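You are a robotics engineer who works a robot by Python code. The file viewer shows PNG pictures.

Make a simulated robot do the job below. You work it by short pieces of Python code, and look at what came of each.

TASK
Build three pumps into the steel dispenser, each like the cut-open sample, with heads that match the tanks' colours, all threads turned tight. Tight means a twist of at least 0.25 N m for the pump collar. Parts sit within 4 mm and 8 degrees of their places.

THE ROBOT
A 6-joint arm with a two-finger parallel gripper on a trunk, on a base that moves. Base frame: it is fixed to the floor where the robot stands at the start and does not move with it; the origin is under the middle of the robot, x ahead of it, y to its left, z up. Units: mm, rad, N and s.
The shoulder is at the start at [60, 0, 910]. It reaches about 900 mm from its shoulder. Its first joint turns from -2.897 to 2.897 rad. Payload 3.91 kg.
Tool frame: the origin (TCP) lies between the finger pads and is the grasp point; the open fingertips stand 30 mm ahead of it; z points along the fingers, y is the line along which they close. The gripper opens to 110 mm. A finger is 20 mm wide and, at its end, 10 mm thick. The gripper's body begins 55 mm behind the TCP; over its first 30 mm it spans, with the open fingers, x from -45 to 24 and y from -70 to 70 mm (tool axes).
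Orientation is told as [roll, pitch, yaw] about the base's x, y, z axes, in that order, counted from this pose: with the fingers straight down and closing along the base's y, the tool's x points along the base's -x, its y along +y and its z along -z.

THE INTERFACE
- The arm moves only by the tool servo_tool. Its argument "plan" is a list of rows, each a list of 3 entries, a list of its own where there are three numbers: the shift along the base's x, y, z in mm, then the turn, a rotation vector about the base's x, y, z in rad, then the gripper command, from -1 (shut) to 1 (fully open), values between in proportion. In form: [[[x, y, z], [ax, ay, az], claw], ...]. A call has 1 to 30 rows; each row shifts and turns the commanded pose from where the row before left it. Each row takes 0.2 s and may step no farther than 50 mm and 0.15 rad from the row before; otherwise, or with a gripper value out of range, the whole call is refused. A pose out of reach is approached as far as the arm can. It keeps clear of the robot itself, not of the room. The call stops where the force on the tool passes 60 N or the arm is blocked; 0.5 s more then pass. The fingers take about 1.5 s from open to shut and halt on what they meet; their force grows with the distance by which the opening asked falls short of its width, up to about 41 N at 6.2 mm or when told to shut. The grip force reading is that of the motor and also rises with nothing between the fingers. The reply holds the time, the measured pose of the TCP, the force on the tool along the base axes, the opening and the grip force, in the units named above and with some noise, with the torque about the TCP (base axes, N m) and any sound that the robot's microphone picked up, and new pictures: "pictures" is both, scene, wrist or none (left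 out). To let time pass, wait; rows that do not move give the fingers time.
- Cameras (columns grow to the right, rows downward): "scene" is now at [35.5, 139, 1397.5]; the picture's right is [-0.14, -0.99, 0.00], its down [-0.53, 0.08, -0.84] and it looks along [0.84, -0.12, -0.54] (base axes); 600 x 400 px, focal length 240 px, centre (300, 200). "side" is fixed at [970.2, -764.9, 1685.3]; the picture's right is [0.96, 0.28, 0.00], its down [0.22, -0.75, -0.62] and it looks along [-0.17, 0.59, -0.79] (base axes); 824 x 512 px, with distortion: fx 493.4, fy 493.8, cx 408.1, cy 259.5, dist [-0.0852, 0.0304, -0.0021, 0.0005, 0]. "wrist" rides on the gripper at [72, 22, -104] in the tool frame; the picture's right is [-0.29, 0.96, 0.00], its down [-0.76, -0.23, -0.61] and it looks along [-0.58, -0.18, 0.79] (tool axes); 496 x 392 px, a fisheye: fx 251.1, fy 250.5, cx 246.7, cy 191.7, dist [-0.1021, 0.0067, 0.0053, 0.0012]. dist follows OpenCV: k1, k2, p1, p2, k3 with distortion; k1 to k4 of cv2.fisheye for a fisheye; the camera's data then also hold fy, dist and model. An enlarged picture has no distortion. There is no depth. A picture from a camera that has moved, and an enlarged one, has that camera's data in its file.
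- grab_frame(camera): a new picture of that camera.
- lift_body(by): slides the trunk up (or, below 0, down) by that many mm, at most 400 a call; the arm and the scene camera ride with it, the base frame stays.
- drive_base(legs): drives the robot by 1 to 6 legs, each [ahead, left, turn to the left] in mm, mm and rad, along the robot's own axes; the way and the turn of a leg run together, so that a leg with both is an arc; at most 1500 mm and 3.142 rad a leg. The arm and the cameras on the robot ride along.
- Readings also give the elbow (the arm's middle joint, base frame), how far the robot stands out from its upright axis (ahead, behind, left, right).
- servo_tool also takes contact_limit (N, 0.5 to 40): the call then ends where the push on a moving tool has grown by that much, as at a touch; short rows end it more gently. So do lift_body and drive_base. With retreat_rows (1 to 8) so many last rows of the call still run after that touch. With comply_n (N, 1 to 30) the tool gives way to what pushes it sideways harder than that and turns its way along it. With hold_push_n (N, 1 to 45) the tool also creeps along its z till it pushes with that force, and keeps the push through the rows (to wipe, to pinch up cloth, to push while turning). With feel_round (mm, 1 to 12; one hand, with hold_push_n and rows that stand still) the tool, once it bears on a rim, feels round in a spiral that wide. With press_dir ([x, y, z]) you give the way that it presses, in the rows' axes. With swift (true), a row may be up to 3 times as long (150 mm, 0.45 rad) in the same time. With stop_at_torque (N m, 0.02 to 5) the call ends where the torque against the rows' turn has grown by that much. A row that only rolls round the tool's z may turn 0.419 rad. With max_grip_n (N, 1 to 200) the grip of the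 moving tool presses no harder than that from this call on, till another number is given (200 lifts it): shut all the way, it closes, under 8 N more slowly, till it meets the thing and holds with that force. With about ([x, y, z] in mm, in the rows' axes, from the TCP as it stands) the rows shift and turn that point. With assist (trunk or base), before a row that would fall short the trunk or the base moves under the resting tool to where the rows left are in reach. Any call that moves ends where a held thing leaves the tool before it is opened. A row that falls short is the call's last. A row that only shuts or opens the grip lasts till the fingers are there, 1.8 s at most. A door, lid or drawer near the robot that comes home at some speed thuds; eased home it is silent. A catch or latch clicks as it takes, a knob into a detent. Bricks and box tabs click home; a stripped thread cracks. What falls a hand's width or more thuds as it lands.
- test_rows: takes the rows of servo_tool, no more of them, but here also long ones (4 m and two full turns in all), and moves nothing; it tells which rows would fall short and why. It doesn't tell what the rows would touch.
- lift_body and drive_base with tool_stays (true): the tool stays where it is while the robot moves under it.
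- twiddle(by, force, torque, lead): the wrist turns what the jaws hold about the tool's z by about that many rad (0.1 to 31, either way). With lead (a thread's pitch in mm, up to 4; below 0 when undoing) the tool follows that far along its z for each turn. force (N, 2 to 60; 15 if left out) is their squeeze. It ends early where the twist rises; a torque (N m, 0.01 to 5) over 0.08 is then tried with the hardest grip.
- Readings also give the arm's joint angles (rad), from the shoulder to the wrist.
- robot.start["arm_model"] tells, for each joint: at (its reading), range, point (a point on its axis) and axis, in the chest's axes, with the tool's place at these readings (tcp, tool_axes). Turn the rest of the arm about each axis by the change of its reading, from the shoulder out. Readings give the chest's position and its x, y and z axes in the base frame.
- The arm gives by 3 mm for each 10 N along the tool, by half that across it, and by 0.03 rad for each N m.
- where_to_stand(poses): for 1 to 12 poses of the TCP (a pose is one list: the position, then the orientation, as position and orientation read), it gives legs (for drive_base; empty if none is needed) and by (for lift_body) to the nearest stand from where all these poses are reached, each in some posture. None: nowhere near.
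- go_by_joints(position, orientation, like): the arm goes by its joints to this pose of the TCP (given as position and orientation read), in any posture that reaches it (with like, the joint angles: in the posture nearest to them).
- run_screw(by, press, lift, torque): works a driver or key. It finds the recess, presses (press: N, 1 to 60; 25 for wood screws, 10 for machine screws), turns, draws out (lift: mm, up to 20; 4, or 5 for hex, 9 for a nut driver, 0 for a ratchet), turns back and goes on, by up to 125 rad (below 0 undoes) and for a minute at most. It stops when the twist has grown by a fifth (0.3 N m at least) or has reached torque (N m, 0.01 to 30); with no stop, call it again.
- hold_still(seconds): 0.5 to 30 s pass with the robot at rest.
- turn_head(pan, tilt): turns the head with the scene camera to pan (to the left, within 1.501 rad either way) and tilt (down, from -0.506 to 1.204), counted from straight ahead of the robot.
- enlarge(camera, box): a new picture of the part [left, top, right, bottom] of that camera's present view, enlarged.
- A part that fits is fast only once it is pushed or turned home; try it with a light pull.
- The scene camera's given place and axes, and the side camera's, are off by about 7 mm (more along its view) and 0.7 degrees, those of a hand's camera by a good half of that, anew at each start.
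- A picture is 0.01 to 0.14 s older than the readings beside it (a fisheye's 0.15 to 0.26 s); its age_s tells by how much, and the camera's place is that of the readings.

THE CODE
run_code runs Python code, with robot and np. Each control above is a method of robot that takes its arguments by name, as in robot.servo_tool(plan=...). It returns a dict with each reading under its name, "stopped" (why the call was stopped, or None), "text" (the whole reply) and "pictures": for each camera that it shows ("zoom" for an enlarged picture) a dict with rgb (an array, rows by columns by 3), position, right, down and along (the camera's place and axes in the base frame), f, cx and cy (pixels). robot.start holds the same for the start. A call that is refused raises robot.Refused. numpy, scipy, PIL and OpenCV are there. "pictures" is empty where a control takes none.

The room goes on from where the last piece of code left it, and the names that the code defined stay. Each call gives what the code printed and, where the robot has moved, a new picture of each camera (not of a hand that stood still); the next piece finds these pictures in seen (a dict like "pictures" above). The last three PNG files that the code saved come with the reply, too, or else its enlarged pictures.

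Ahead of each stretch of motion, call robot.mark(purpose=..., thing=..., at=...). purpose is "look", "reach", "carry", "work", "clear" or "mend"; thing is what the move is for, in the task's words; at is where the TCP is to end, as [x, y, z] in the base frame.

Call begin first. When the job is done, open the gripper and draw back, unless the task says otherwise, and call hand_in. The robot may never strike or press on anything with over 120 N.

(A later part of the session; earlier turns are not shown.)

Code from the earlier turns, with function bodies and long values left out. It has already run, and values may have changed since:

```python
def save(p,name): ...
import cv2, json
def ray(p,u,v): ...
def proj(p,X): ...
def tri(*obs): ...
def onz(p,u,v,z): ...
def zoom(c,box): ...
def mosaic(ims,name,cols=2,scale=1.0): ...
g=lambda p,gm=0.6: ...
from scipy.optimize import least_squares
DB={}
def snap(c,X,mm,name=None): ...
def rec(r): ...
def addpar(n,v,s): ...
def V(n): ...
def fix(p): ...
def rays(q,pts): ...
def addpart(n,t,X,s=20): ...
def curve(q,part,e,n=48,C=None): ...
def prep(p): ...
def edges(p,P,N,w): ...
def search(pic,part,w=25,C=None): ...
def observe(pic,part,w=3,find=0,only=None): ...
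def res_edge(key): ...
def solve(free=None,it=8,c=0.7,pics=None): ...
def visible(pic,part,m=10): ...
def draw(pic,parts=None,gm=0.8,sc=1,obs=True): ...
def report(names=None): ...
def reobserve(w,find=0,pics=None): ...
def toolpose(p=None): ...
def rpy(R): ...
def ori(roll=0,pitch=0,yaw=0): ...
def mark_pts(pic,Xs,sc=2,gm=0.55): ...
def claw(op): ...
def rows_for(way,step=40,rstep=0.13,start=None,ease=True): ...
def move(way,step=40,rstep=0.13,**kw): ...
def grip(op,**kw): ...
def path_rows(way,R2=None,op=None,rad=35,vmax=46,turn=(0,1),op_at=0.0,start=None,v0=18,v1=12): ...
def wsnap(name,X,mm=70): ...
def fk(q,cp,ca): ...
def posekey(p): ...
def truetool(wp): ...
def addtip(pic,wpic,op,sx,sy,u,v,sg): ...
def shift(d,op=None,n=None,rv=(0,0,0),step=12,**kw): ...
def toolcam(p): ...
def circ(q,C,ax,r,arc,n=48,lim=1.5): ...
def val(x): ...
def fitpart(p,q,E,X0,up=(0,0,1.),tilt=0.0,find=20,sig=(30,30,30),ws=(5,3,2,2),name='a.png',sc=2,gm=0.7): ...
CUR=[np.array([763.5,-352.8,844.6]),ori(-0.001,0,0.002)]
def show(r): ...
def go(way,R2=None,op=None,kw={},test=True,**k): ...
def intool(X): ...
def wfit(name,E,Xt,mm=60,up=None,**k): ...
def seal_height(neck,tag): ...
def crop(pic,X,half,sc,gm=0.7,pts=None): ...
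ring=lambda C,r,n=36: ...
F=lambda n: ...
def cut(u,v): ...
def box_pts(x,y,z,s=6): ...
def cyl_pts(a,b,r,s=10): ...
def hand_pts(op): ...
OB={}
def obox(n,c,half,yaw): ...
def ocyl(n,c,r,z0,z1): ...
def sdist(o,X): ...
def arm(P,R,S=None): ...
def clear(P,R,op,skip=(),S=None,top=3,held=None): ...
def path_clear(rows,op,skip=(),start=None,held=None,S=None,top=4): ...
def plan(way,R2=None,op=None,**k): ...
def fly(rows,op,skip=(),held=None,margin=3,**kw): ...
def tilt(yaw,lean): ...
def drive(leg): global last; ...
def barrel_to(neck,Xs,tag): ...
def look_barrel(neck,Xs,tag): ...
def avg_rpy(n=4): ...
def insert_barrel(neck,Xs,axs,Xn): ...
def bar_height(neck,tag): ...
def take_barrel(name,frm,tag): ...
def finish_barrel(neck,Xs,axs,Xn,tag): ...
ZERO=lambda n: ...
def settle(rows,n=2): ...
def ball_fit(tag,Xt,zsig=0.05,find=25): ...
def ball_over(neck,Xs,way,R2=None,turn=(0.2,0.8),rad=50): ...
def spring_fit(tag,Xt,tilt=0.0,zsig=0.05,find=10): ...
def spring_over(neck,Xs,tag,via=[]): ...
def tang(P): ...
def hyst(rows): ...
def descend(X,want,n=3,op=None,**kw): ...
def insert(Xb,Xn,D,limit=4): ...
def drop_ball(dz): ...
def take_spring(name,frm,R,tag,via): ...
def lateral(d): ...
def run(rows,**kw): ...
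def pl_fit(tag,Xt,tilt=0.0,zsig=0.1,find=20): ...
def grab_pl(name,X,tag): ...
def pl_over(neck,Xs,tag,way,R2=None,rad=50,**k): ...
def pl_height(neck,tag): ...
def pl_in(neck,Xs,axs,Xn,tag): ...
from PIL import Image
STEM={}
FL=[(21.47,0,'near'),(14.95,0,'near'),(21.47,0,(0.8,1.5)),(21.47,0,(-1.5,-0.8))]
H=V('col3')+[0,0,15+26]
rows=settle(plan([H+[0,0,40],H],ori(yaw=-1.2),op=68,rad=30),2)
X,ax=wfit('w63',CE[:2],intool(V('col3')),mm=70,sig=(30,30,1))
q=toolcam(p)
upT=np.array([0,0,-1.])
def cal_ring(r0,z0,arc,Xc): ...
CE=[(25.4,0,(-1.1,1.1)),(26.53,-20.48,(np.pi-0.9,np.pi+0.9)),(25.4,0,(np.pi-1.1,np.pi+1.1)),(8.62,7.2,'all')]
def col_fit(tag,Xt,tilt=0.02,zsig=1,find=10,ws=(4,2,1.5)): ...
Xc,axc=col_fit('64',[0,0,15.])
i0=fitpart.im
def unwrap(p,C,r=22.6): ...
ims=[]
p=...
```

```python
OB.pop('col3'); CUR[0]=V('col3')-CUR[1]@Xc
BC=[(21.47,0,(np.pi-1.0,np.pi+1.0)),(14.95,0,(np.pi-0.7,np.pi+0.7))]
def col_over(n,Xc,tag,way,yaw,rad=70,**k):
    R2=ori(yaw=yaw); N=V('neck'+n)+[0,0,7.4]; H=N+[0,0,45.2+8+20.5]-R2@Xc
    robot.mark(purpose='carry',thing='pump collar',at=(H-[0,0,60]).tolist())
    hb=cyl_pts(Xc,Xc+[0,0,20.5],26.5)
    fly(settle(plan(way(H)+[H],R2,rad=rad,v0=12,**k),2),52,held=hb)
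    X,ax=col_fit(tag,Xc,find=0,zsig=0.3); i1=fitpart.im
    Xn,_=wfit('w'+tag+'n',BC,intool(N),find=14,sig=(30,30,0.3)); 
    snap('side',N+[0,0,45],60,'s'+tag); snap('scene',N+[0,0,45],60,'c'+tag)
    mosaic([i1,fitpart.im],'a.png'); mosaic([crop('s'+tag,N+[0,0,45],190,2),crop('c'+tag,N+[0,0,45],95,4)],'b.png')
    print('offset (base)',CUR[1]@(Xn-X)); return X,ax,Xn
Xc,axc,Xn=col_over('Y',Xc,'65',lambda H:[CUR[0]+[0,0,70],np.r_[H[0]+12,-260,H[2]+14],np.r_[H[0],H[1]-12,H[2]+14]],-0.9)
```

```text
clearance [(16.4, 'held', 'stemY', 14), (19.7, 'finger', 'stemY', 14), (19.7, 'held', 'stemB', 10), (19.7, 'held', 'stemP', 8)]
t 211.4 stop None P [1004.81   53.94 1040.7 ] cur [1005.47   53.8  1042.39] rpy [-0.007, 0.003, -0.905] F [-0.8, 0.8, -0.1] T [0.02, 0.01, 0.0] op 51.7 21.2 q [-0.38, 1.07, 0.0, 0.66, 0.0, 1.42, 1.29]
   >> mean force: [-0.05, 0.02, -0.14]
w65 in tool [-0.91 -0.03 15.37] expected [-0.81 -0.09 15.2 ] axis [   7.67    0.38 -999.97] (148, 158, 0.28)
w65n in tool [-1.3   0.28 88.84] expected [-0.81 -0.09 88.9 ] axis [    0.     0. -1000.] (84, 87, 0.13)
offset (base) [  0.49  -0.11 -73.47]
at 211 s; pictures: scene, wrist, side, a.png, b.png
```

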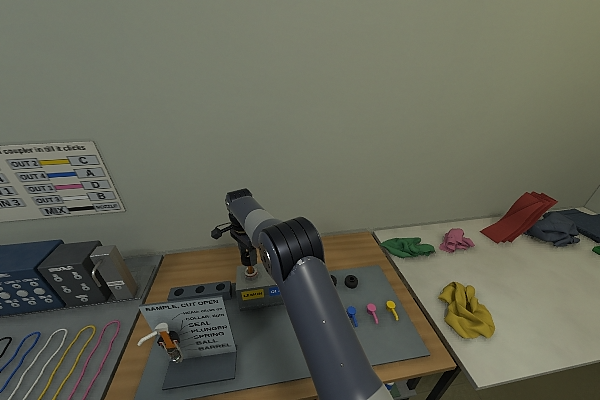

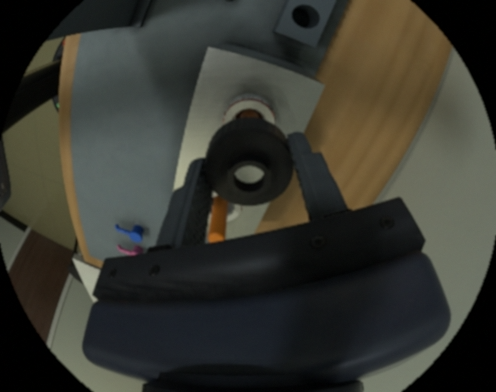

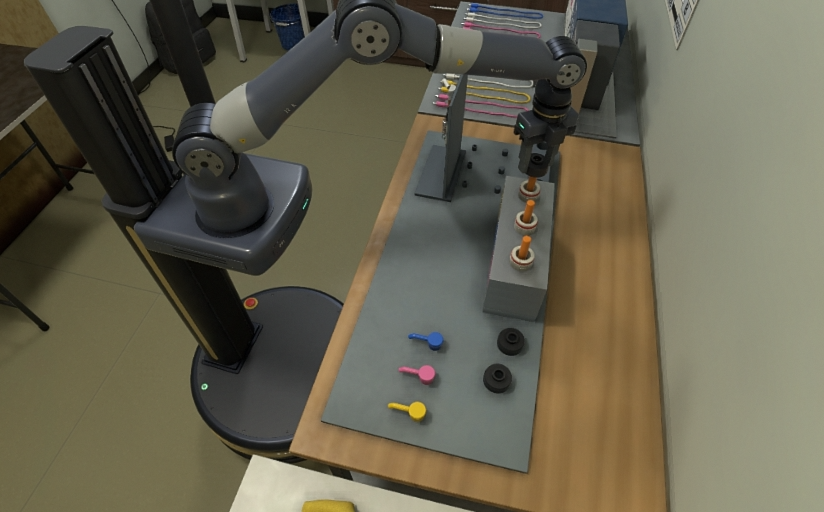

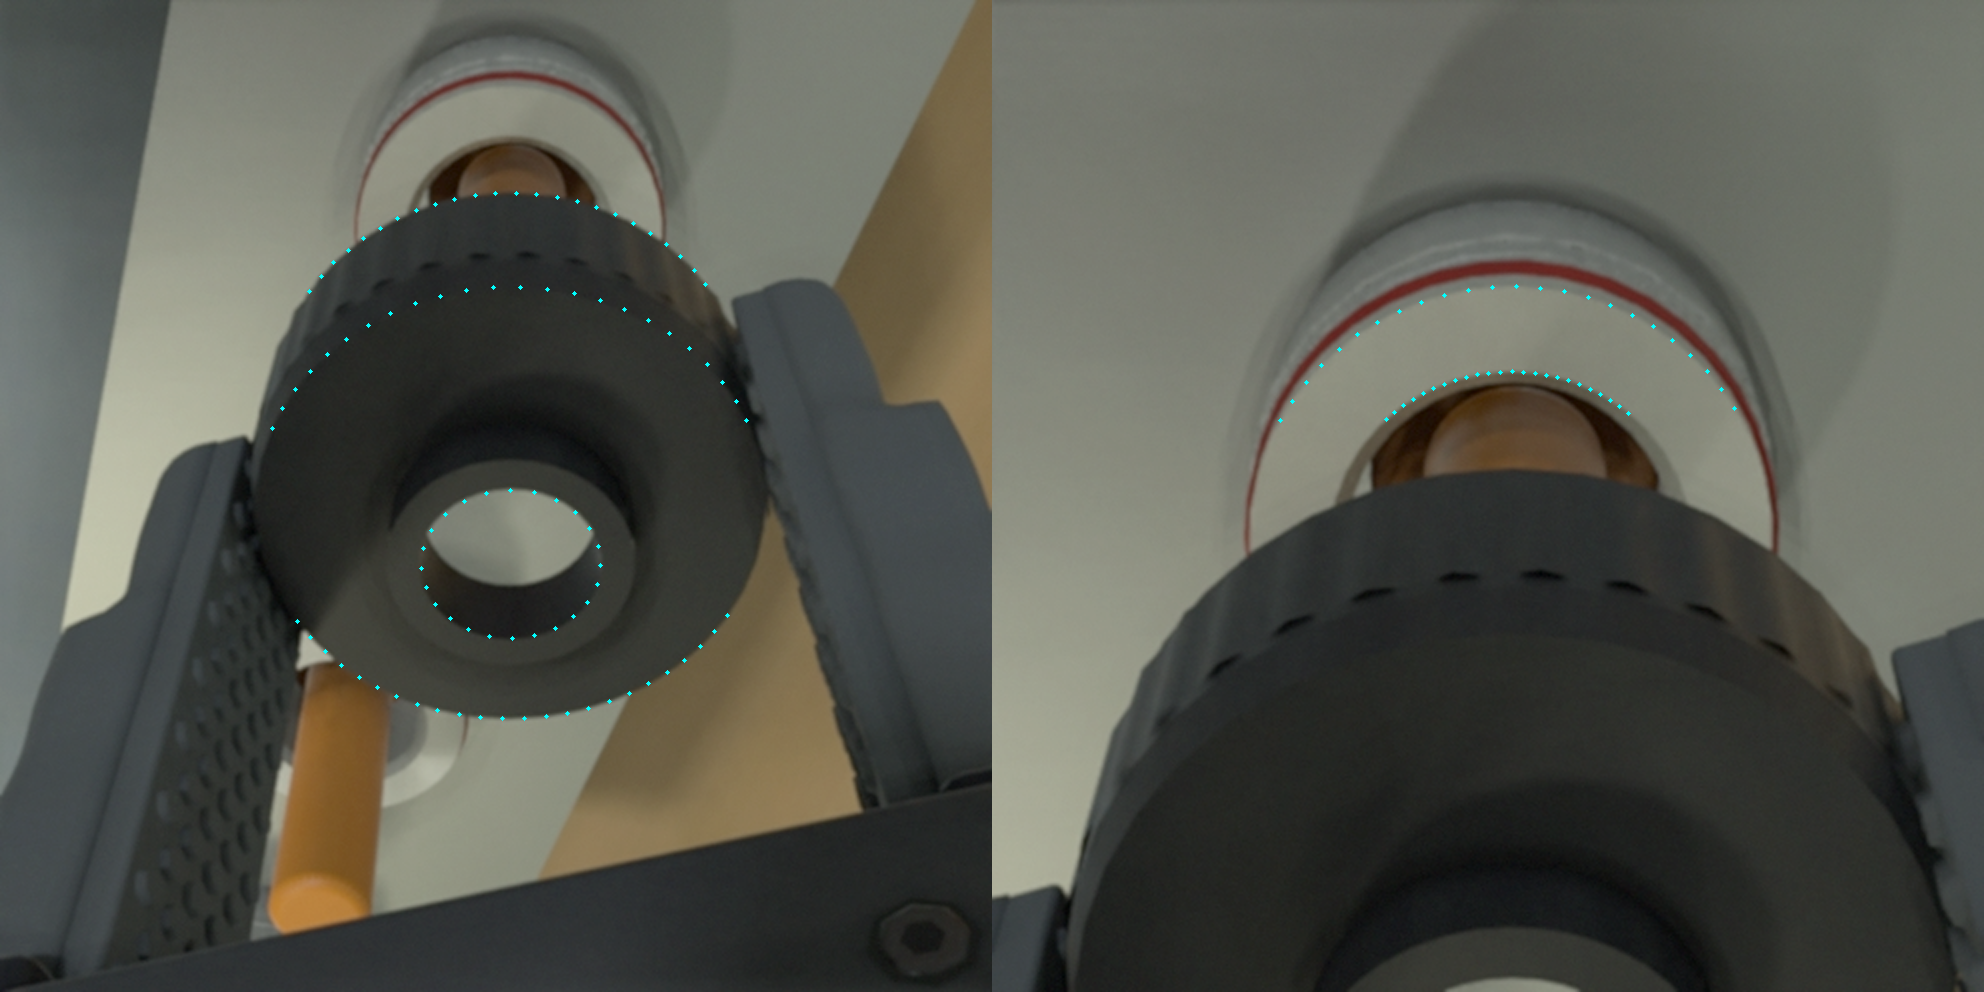

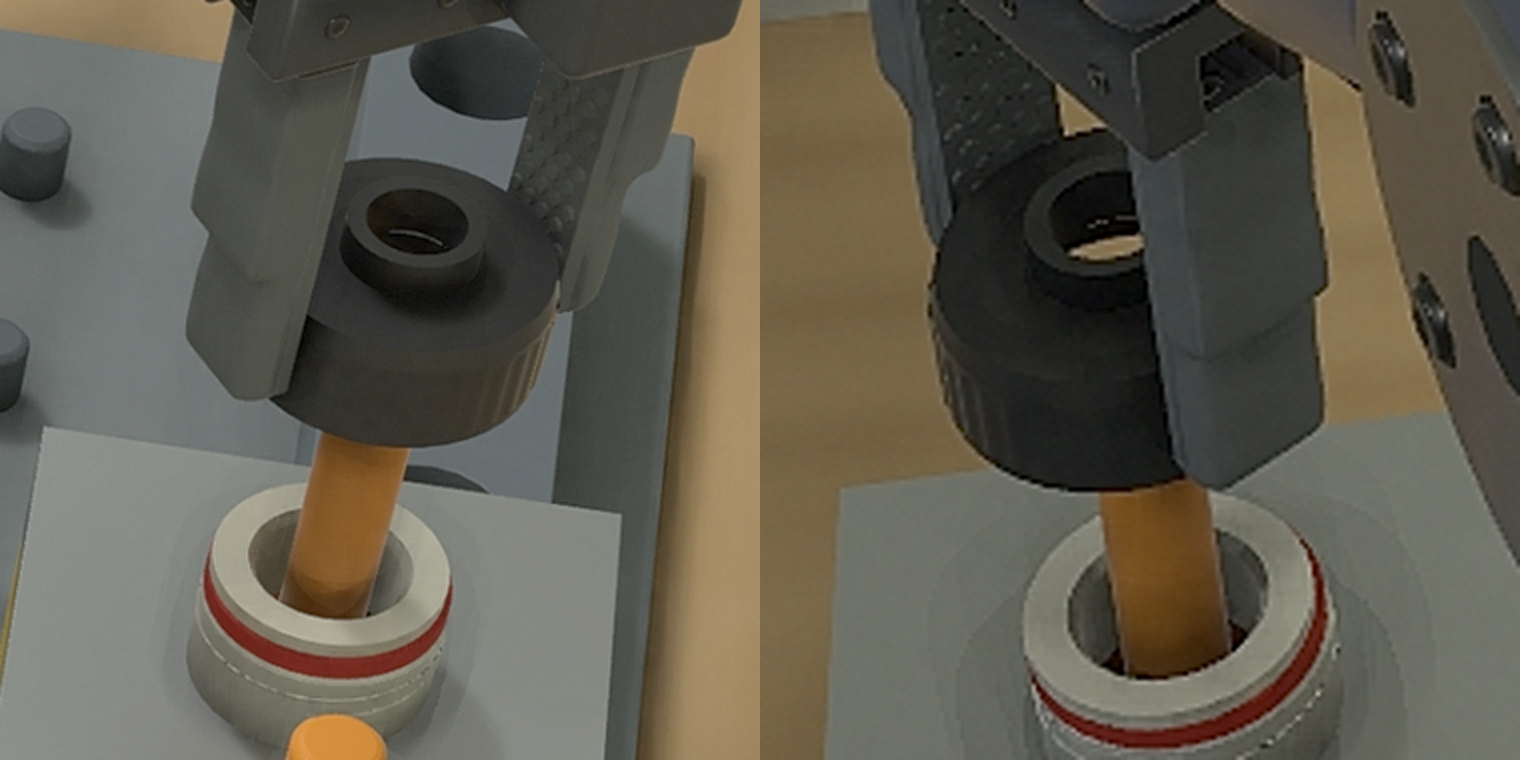

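```python
def col_down(n,Xc,Xn,tag):
    N=V('neck'+n)+[0,0,7.4]; d=CUR[1]@(Xn-Xc); CUR[0]=N-CUR[1]@Xn
    lat=lateral(d+np.r_[STEM[n][:2],0]*0.5); D=-d[2]-4.5; print('offset',d,'commanded',lat)
    r=run([[[lat[0],lat[1],-8],[0,0,0],-1]]+[[[0,0,-(D-8)/2],[0,0,0],-1]]*2,contact_limit=5); print(r['text'])
    return r
def col_height(n,tag,z0=10):
    N=V('neck'+n)+[0,0,7.4]; snap('side',N+[0,0,10],60,'s'+tag); snap('scene',N+[0,0,10],60,'c'+tag)
    pts=np.vstack([ring(N+[0,0,4.5-20.5],26.5,24),ring(N+[0,0,4.5+7.2],8.6,12)])
    mosaic([crop('s'+tag,N+[0,0,10],190,2,pts=pts),crop('c'+tag,N+[0,0,10],95,4,pts=pts)],'b.png')
r=col_down('Y',Xc,Xn,'66')
X,ax=col_fit('66',Xc,find=0,zsig=0.5); mosaic([fitpart.im],'a.png',1,0.8); col_height('Y','66')
print('collar top over flange',(CUR[0]+CUR[1]@X-V('neckY'))-[0,0,7.4])
```

```text
offset [  0.49  -0.11 -73.47] commanded [0.52 0.21 0.  ]
t 214.7 stop stopped in row 3: the force on the tool changed by as much as was asked; the commanded pose now lies on the row's line, as far along as the tool got P [1006.1    54.92  983.04] cur [1006.1    54.92  983.04] rpy [-0.007, 0.003, -0.903] F [-0.8, 0.6, 0.6] T [0.03, -0.01, 0.0] op 50.8 23.3 q [-0.38, 1.14, 0.0, 0.71, 0.0, 1.3, 1.29]
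   >> stopped in row 3: the force on the tool changed by as much as was asked; the commanded pose now lies on the row's line, as far along as the tool got
clock: 214.7
position: [1005.3, 55.6, 982.6]
orientation: [-0.008, 0.004, -0.906]
force: [-0.8, 0.6, 0.6]
wrist_torque: [0.03, -0.01, 0.0]
opening: 50.8
grip_force: 23.3
joint angles: [-0.379, 1.136, 0.0, 0.714, 0.002, 1.299, 1.292]
elbow: [715.1, -65.3, 1310.3]
joints allow a turn about the tool's z of: [1.571, -4.189]
trunk travel left (down, up): [-569.0, 21.0]
robot x, y, heading: [359.1, -183.9, 0.01]
stands out: [707.0, 296.0, 330.0, 296.0]
chest position: [361.3, -184.8, 1129.2]
chest axes: [[1.0, 0.0077, -0.0012], [-0.0077, 1.0, -0.001], [0.0012, 0.001, 1.0]]
head pan, tilt: [-0.145, 0.565]
stopped in row 3: the force on the tool changed by as much as was asked; the commanded pose now lies on the row's line, as far along as the tool got
w66 in tool [-2.   -0.08 15.56] expected [-0.91 -0.03 15.37] axis [  10.89    0.49 -999.94] (117, 121, 0.15)
collar top over flange [ 1.26  0.16 13.99]
at 215 s; pictures: scene, wrist, side, a.png, b.png
```

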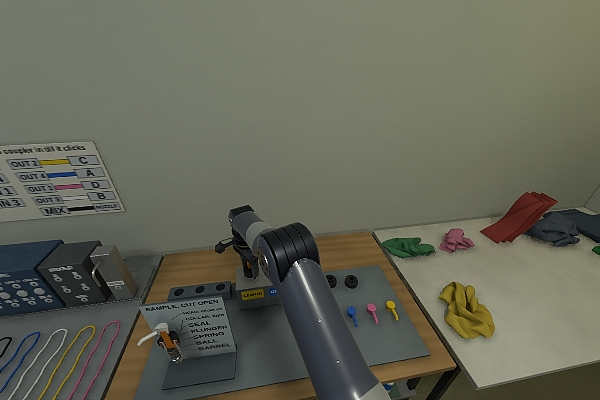

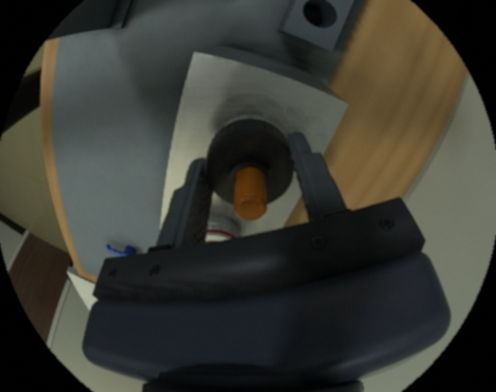

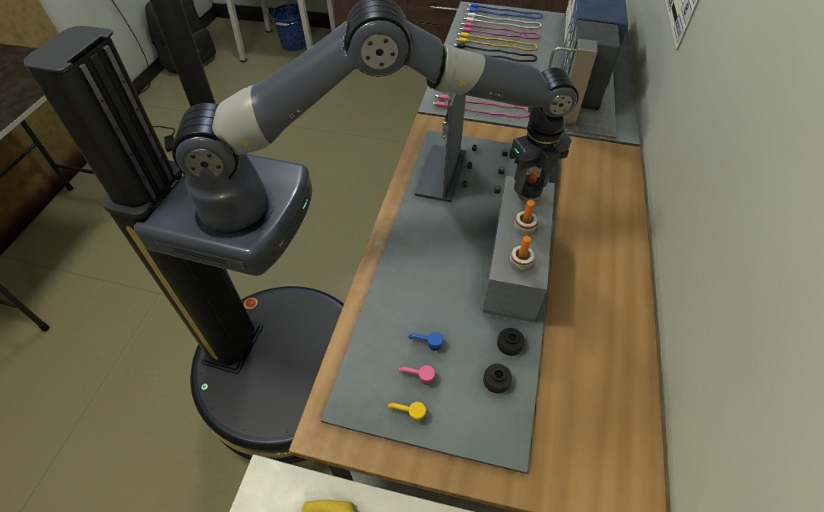

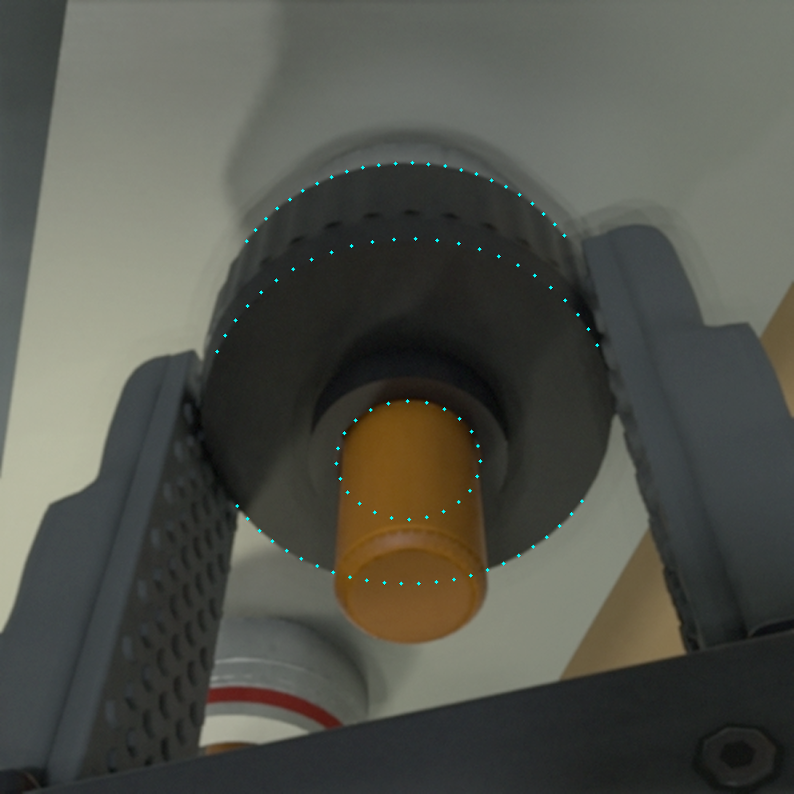

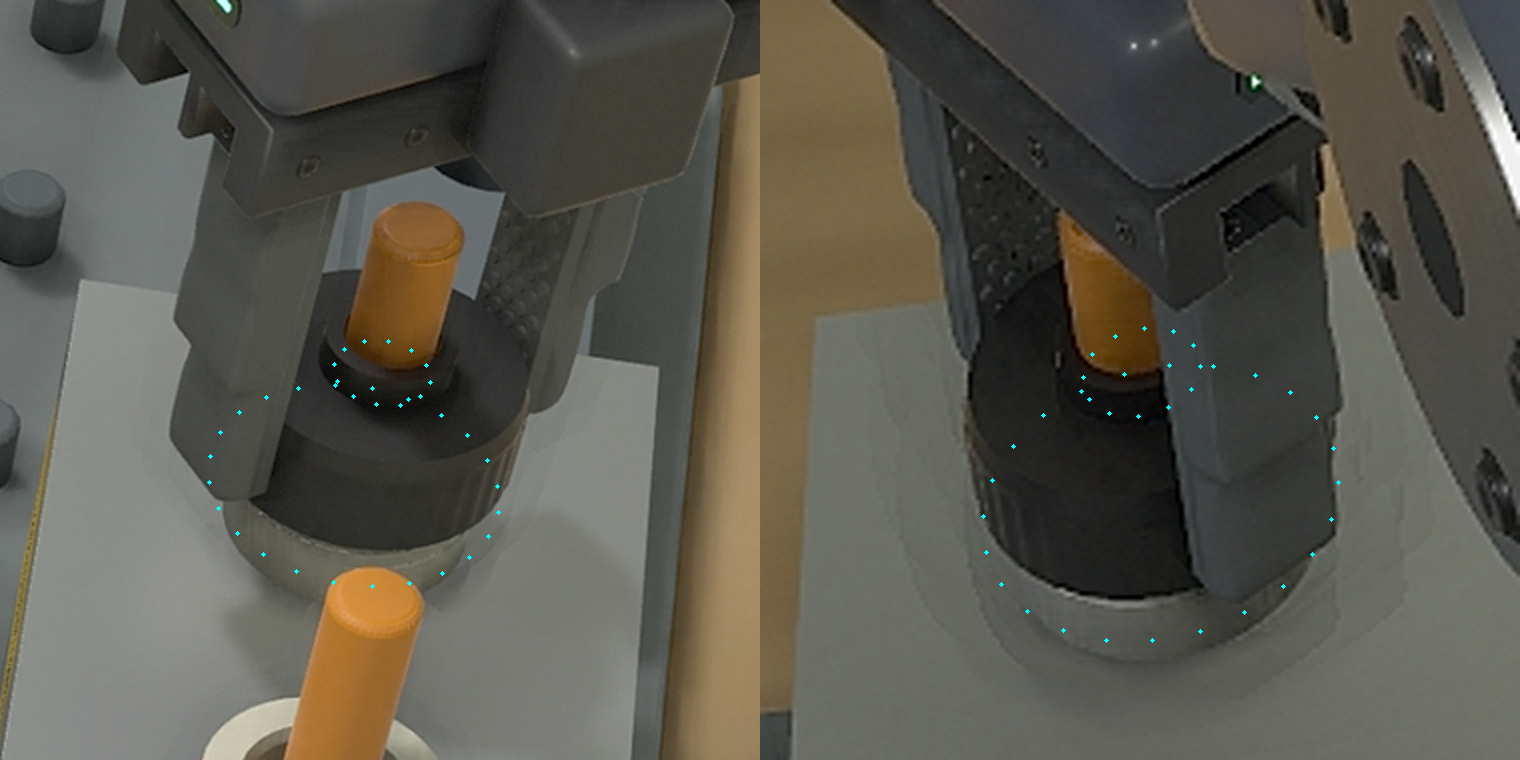

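```python
def tri2(rs):
    A=sum(np.eye(3)-np.outer(d,d) for o,d in rs); b=sum((np.eye(3)-np.outer(d,d))@o for o,d in rs); X=np.linalg.solve(A,b); return X,[round(float(np.linalg.norm(np.cross(X-o,d))),2) for o,d in rs]
FOFF={}
for n in 'YBP':
    for cam in ['side','scene']:
        p=DB['s61'] if (cam=='side' and n=='P') else DB[cam+'62'+n]; N=V('neck'+n)+[0,0,7.4]
        FOFF[n,cam]=fitpart(p,fix(p),FL,N,find=8,sig=(30,30,0.02),ws=(3,2,1.5))[0]-N
def part_rel(n,tag,E,z0,cams=('side','scene'),find=6,Es=None):
    N=V('neck'+n)+[0,0,7.4]; rs=[]; ims=[]
    for cam in cams:
        nm={'side':'s','scene':'c'}[cam]+tag; p=DB[nm]; q=fix(p); e=E if Es is None else Es[cam]
        X,_=fitpart(p,q,e,N+FOFF[n,cam]+[0,0,z0],find=find,sig=(30,30,0.02),ws=(3,2,1.5)); print(cam,X-N-FOFF[n,cam],fitpart.q)
        d=X-q['position']; rs.append((q['position']-FOFF[n,cam],d/np.linalg.norm(d)))
        pts=np.vstack([ring(X+[0,0,val(z)],val(r),28) for r,z,a in e])
        ims.append(crop(nm,N+[0,0,z0],190 if cam=='side' else 95,2 if cam=='side' else 4,pts=pts))
    mosaic(ims,'b.png'); X,e=tri2(rs); print('rel. flange top',X-N,e); return X-N
part_rel('Y','66',None,14,Es={'side':[(26.53,-20.48,(np.pi-0.5,np.pi+1.3)),(25.4,0,(-1.3,0.0))],'scene':[(26.53,-20.48,(np.pi-1.4,np.pi+0.1)),(25.4,0,(0.7,1.4))]})
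X2,_=wfit('w66b',[(22.6,0,(np.pi-0.4,np.pi+0.4))],intool(V('neckY'))+[0,0,17.6],find=8,sig=(30,30,0.1)); mosaic([fitpart.im],'a.png',1,0.8)
```

```text
side [ 0.56 -1.62 14.  ] (62, 63, 0.18)
scene [ 0.39 -0.91 14.  ] (88, 90, 0.18)
rel. flange top [ 0.67 -0.93 13.54] [0.14, 0.14]
w66b in tool [-2.36 -0.   54.56] expected [-1.42 -1.02 54.56] axis [   3.07   -7.2  -999.97] (48, 48, 0.13)
at 215 s; pictures: b.png, a.png
```

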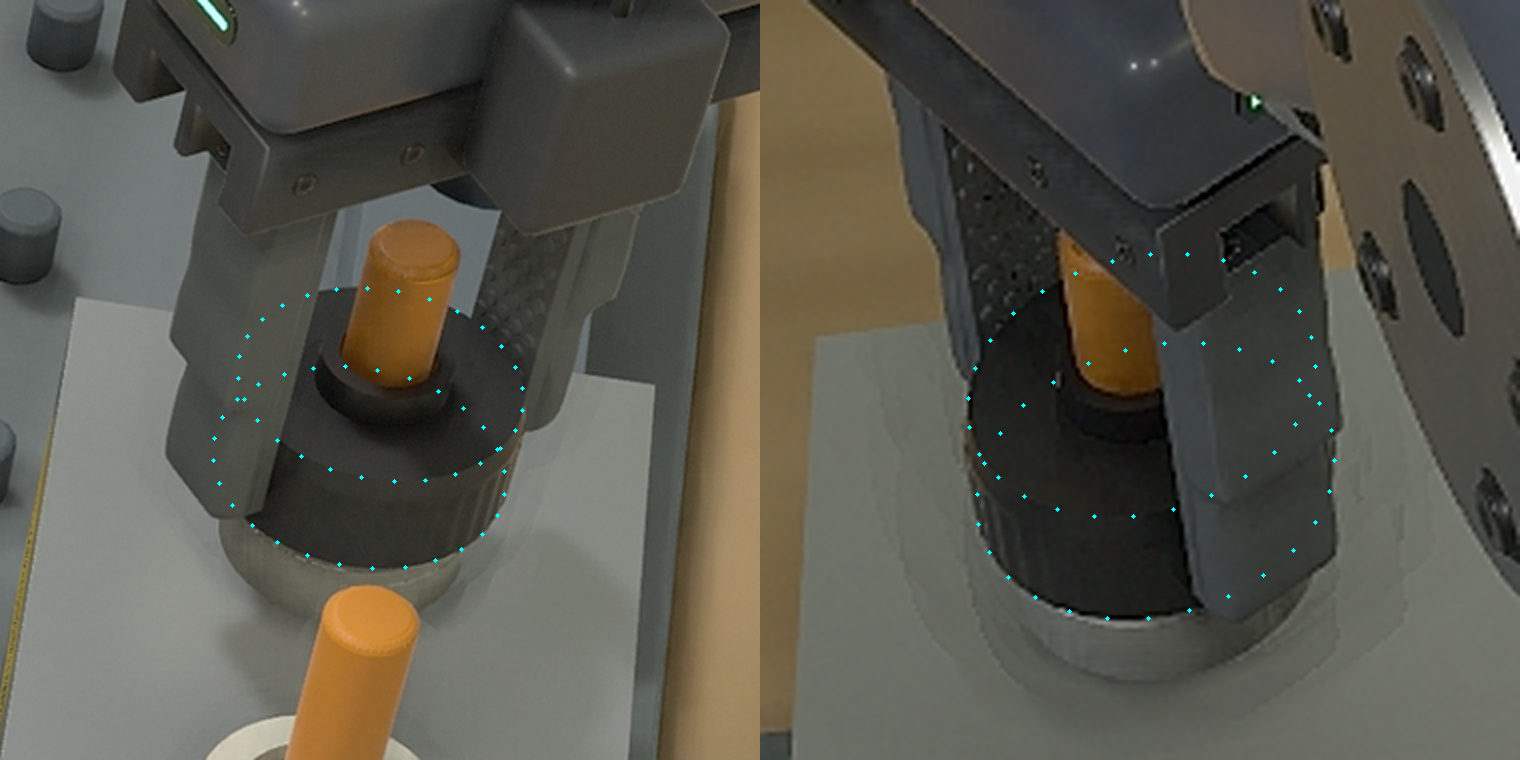

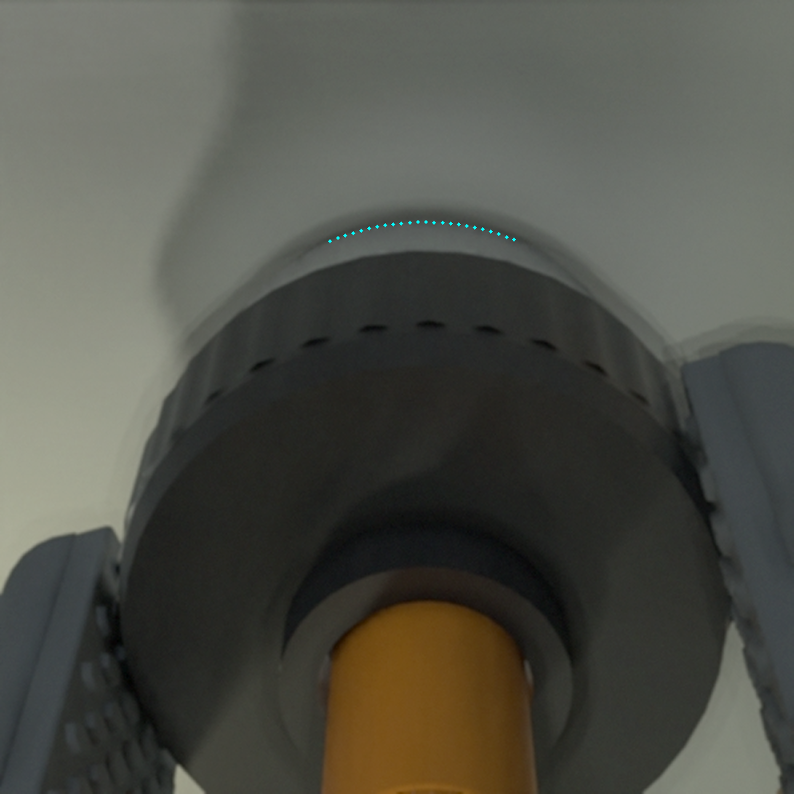

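```python
robot.mark(purpose='work',thing='pump collar',at=(V('neckY')+[0,0,7.4+4.5+15.5]).tolist())
Xc=np.array([-2.0,-0.08,15.56]); ab=(CUR[1]@Xc).tolist(); print(ab)
r=run([[[0,0,0],[0,0,-0.14],-1]]*10,about=ab,hold_push_n=4,stop_at_torque=0.3); print(r['text'])
CE2=[(25.4,0,(-1.1,-0.5)),(25.4,0,(0.5,1.1)),(26.53,-20.48,(np.pi-0.9,np.pi+0.9)),(25.4,0,(np.pi-1.1,np.pi+1.1))]
def col_fit2(tag,Xt,tilt=0.02,zsig=1,find=6):
    return wfit('w'+tag,CE2,Xt,mm=70,up=np.array([0,0,-1.]),tilt=tilt,find=find,sig=(30,30,zsig),ws=(4,2,1.5))
X,ax=col_fit2('67',Xc); mosaic([fitpart.im],'a.png',1,0.8); col_height('Y','67')
```

```text
[1.057567534111393, -1.6520697467539087, -15.565096095516214]
t 217.1 stop None P [1006.69   54.35  982.39] cur [1006.69   54.35  982.39] rpy [-0.007, -0.003, -2.299] F [-2.3, 1.1, 4.3] T [-0.02, -0.03, 0.07] op 50.8 24.0 q [-0.38, 1.14, 0.0, 0.7, 0.0, 1.3, 2.68]
clock: 217.1
position: [1006.6, 54.8, 980.1]
orientation: [-0.008, -0.002, -2.3]
force: [-2.3, 1.1, 4.3]
wrist_torque: [-0.02, -0.03, 0.07]
opening: 50.8
grip_force: 24.0
joint angles: [-0.375, 1.141, 0.0, 0.705, 0.005, 1.297, 2.683]
elbow: [715.0, -64.1, 1306.9]
joints allow a turn about the tool's z of: [0.175, -5.585]
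trunk travel left (down, up): [-569.0, 21.0]
robot x, y, heading: [359.1, -183.9, 0.012]
stands out: [740.0, 296.0, 296.0, 296.0]
chest position: [360.9, -184.6, 1129.3]
chest axes: [[1.0, 0.0079, -0.0008], [-0.0079, 1.0, -0.0011], [0.0008, 0.0011, 1.0]]
head pan, tilt: [-0.145, 0.565]
w67 in tool [-2.05 -0.16 15.43] expected [-2.   -0.08 15.56] axis [   0.75   -4.65 -999.99] (156, 156, 0.1)
at 217 s; pictures: scene, wrist, side, a.png, b.png
```

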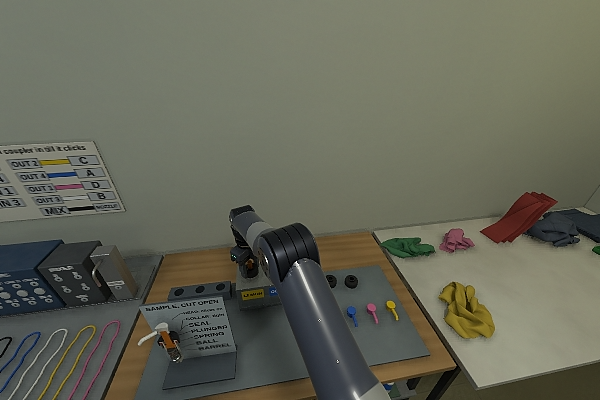

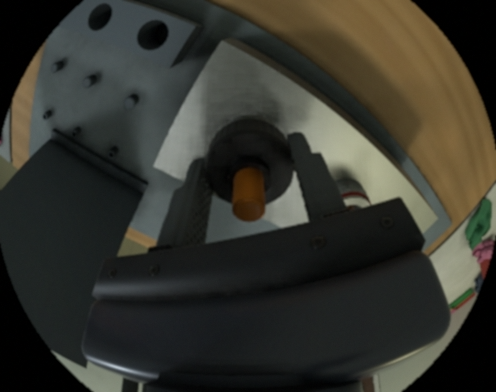

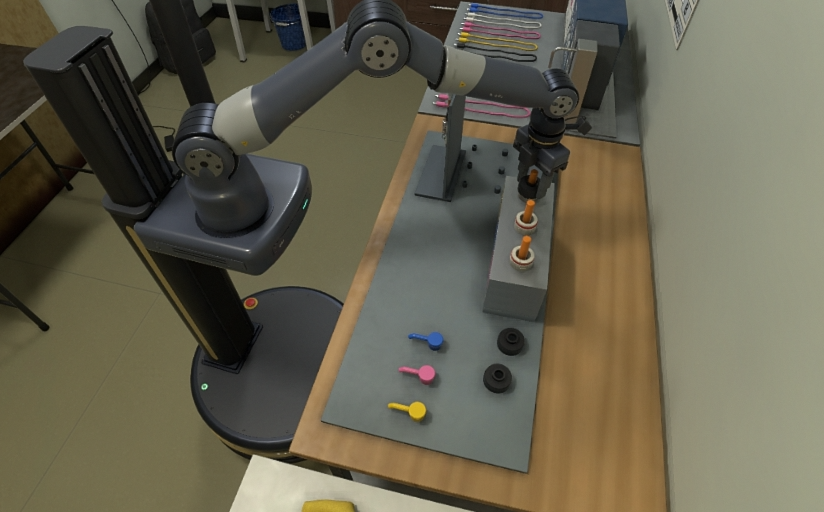

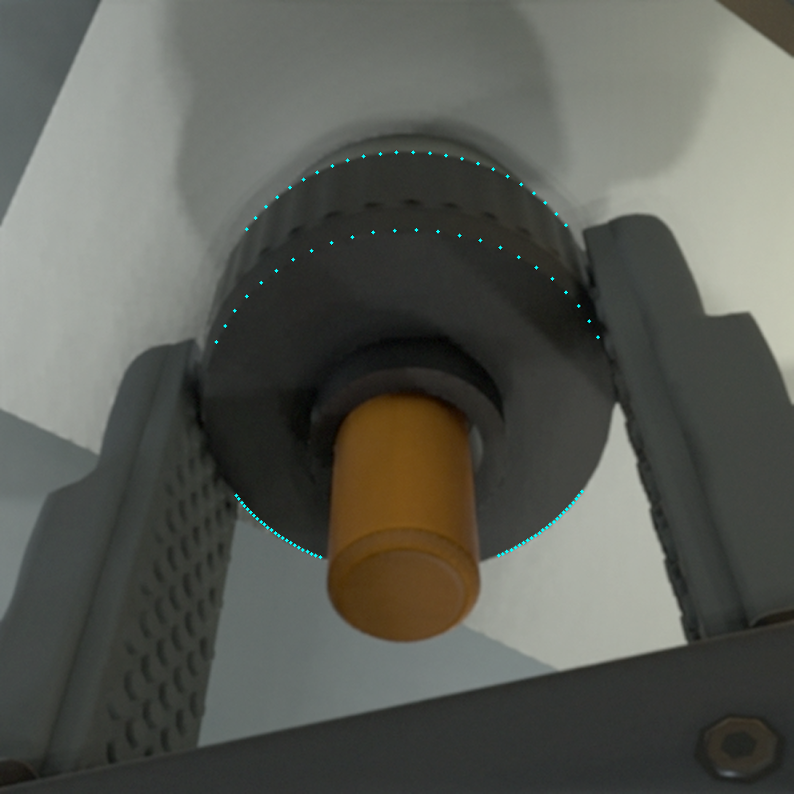

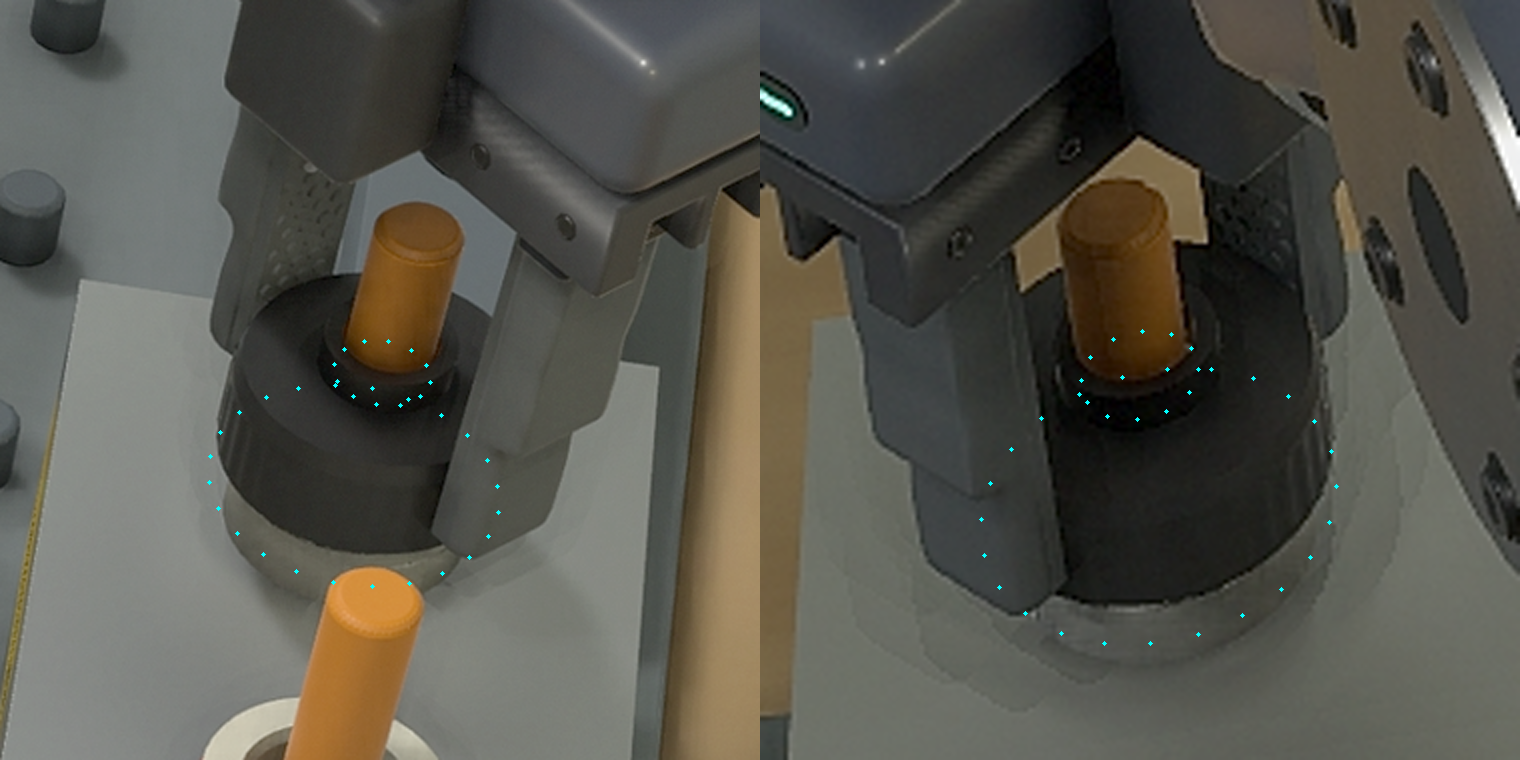

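```python
d=CUR[1]@np.array([X[0],X[1],0]); d=d-np.array([0.3,-0.15,0]); print(d)
r=run([[[0,0,0],[0,0,0],claw(60)],[[d[0],d[1],1.0],[0,0,0.14],claw(60)]]+[[[0,0,0],[0,0,0.41],claw(60)]]*5,max_grip_n=200)
X,ax=col_fit2('68',[0,0,14.]); i0=fitpart.im
assert np.hypot(*X[:2])<1.6
r=last=rec(robot.twiddle(by=16,force=15,torque=0.4,lead=4)); print(r['text']); CUR[0],CUR[1]=toolpose()
X,ax=col_fit2('69',X,zsig=3,find=14); mosaic([i0,fitpart.im],'a.png',2,0.8); col_height('Y','69')
```

```text
[-1.78 -1.27  0.01]
t 219.8 stop None P [1006.23   52.16  979.91] cur [1004.9    53.08  983.39] rpy [-0.008, -0.0, -0.108] F [0.3, 0.1, 0.0] T [0.01, 0.0, 0.02] op 59.8 0.0 q [-0.38, 1.13, 0.0, 0.72, -0.01, 1.29, 0.5]
w68 in tool [-0.67  0.75 14.66] expected [ 0.  0. 14.] axis [   1.91   -6.25 -999.98] (147, 147, 0.1)
clock: 276.3
position: [1006.4, 54.1, 972.0]
orientation: [-0.01, -0.006, -1.166]
force: [-0.3, -0.6, -1.3]
mean force: [-0.01, 0.11, 0.27]
wrist_torque: [-0.01, 0.0, -0.01]
opening: 66.7
grip_force: 0.2
joint angles: [-0.379, 1.154, 0.0, 0.717, -0.007, 1.281, 1.555]
elbow: [717.0, -64.1, 1303.8]
trunk travel left (down, up): [-569.0, 21.0]
robot x, y, heading: [359.1, -183.9, 0.01]
stands out: [709.0, 296.0, 335.0, 296.0]
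chest position: [361.4, -184.7, 1129.3]
chest axes: [[1.0, 0.0078, -0.0012], [-0.0078, 1.0, -0.001], [0.0012, 0.0011, 1.0]]
head pan, tilt: [-0.145, 0.565]
fingers rolled: 13.806
strokes: 7
stopped: the twist at the wrist rose to the torque asked for
w69 in tool [-0.67  0.43 13.7 ] expected [-0.67  0.75 14.66] axis [  -8.4    -9.56 -999.92] (167, 167, 0.1)
at 276 s; pictures: scene, wrist, side, a.png, b.png
```

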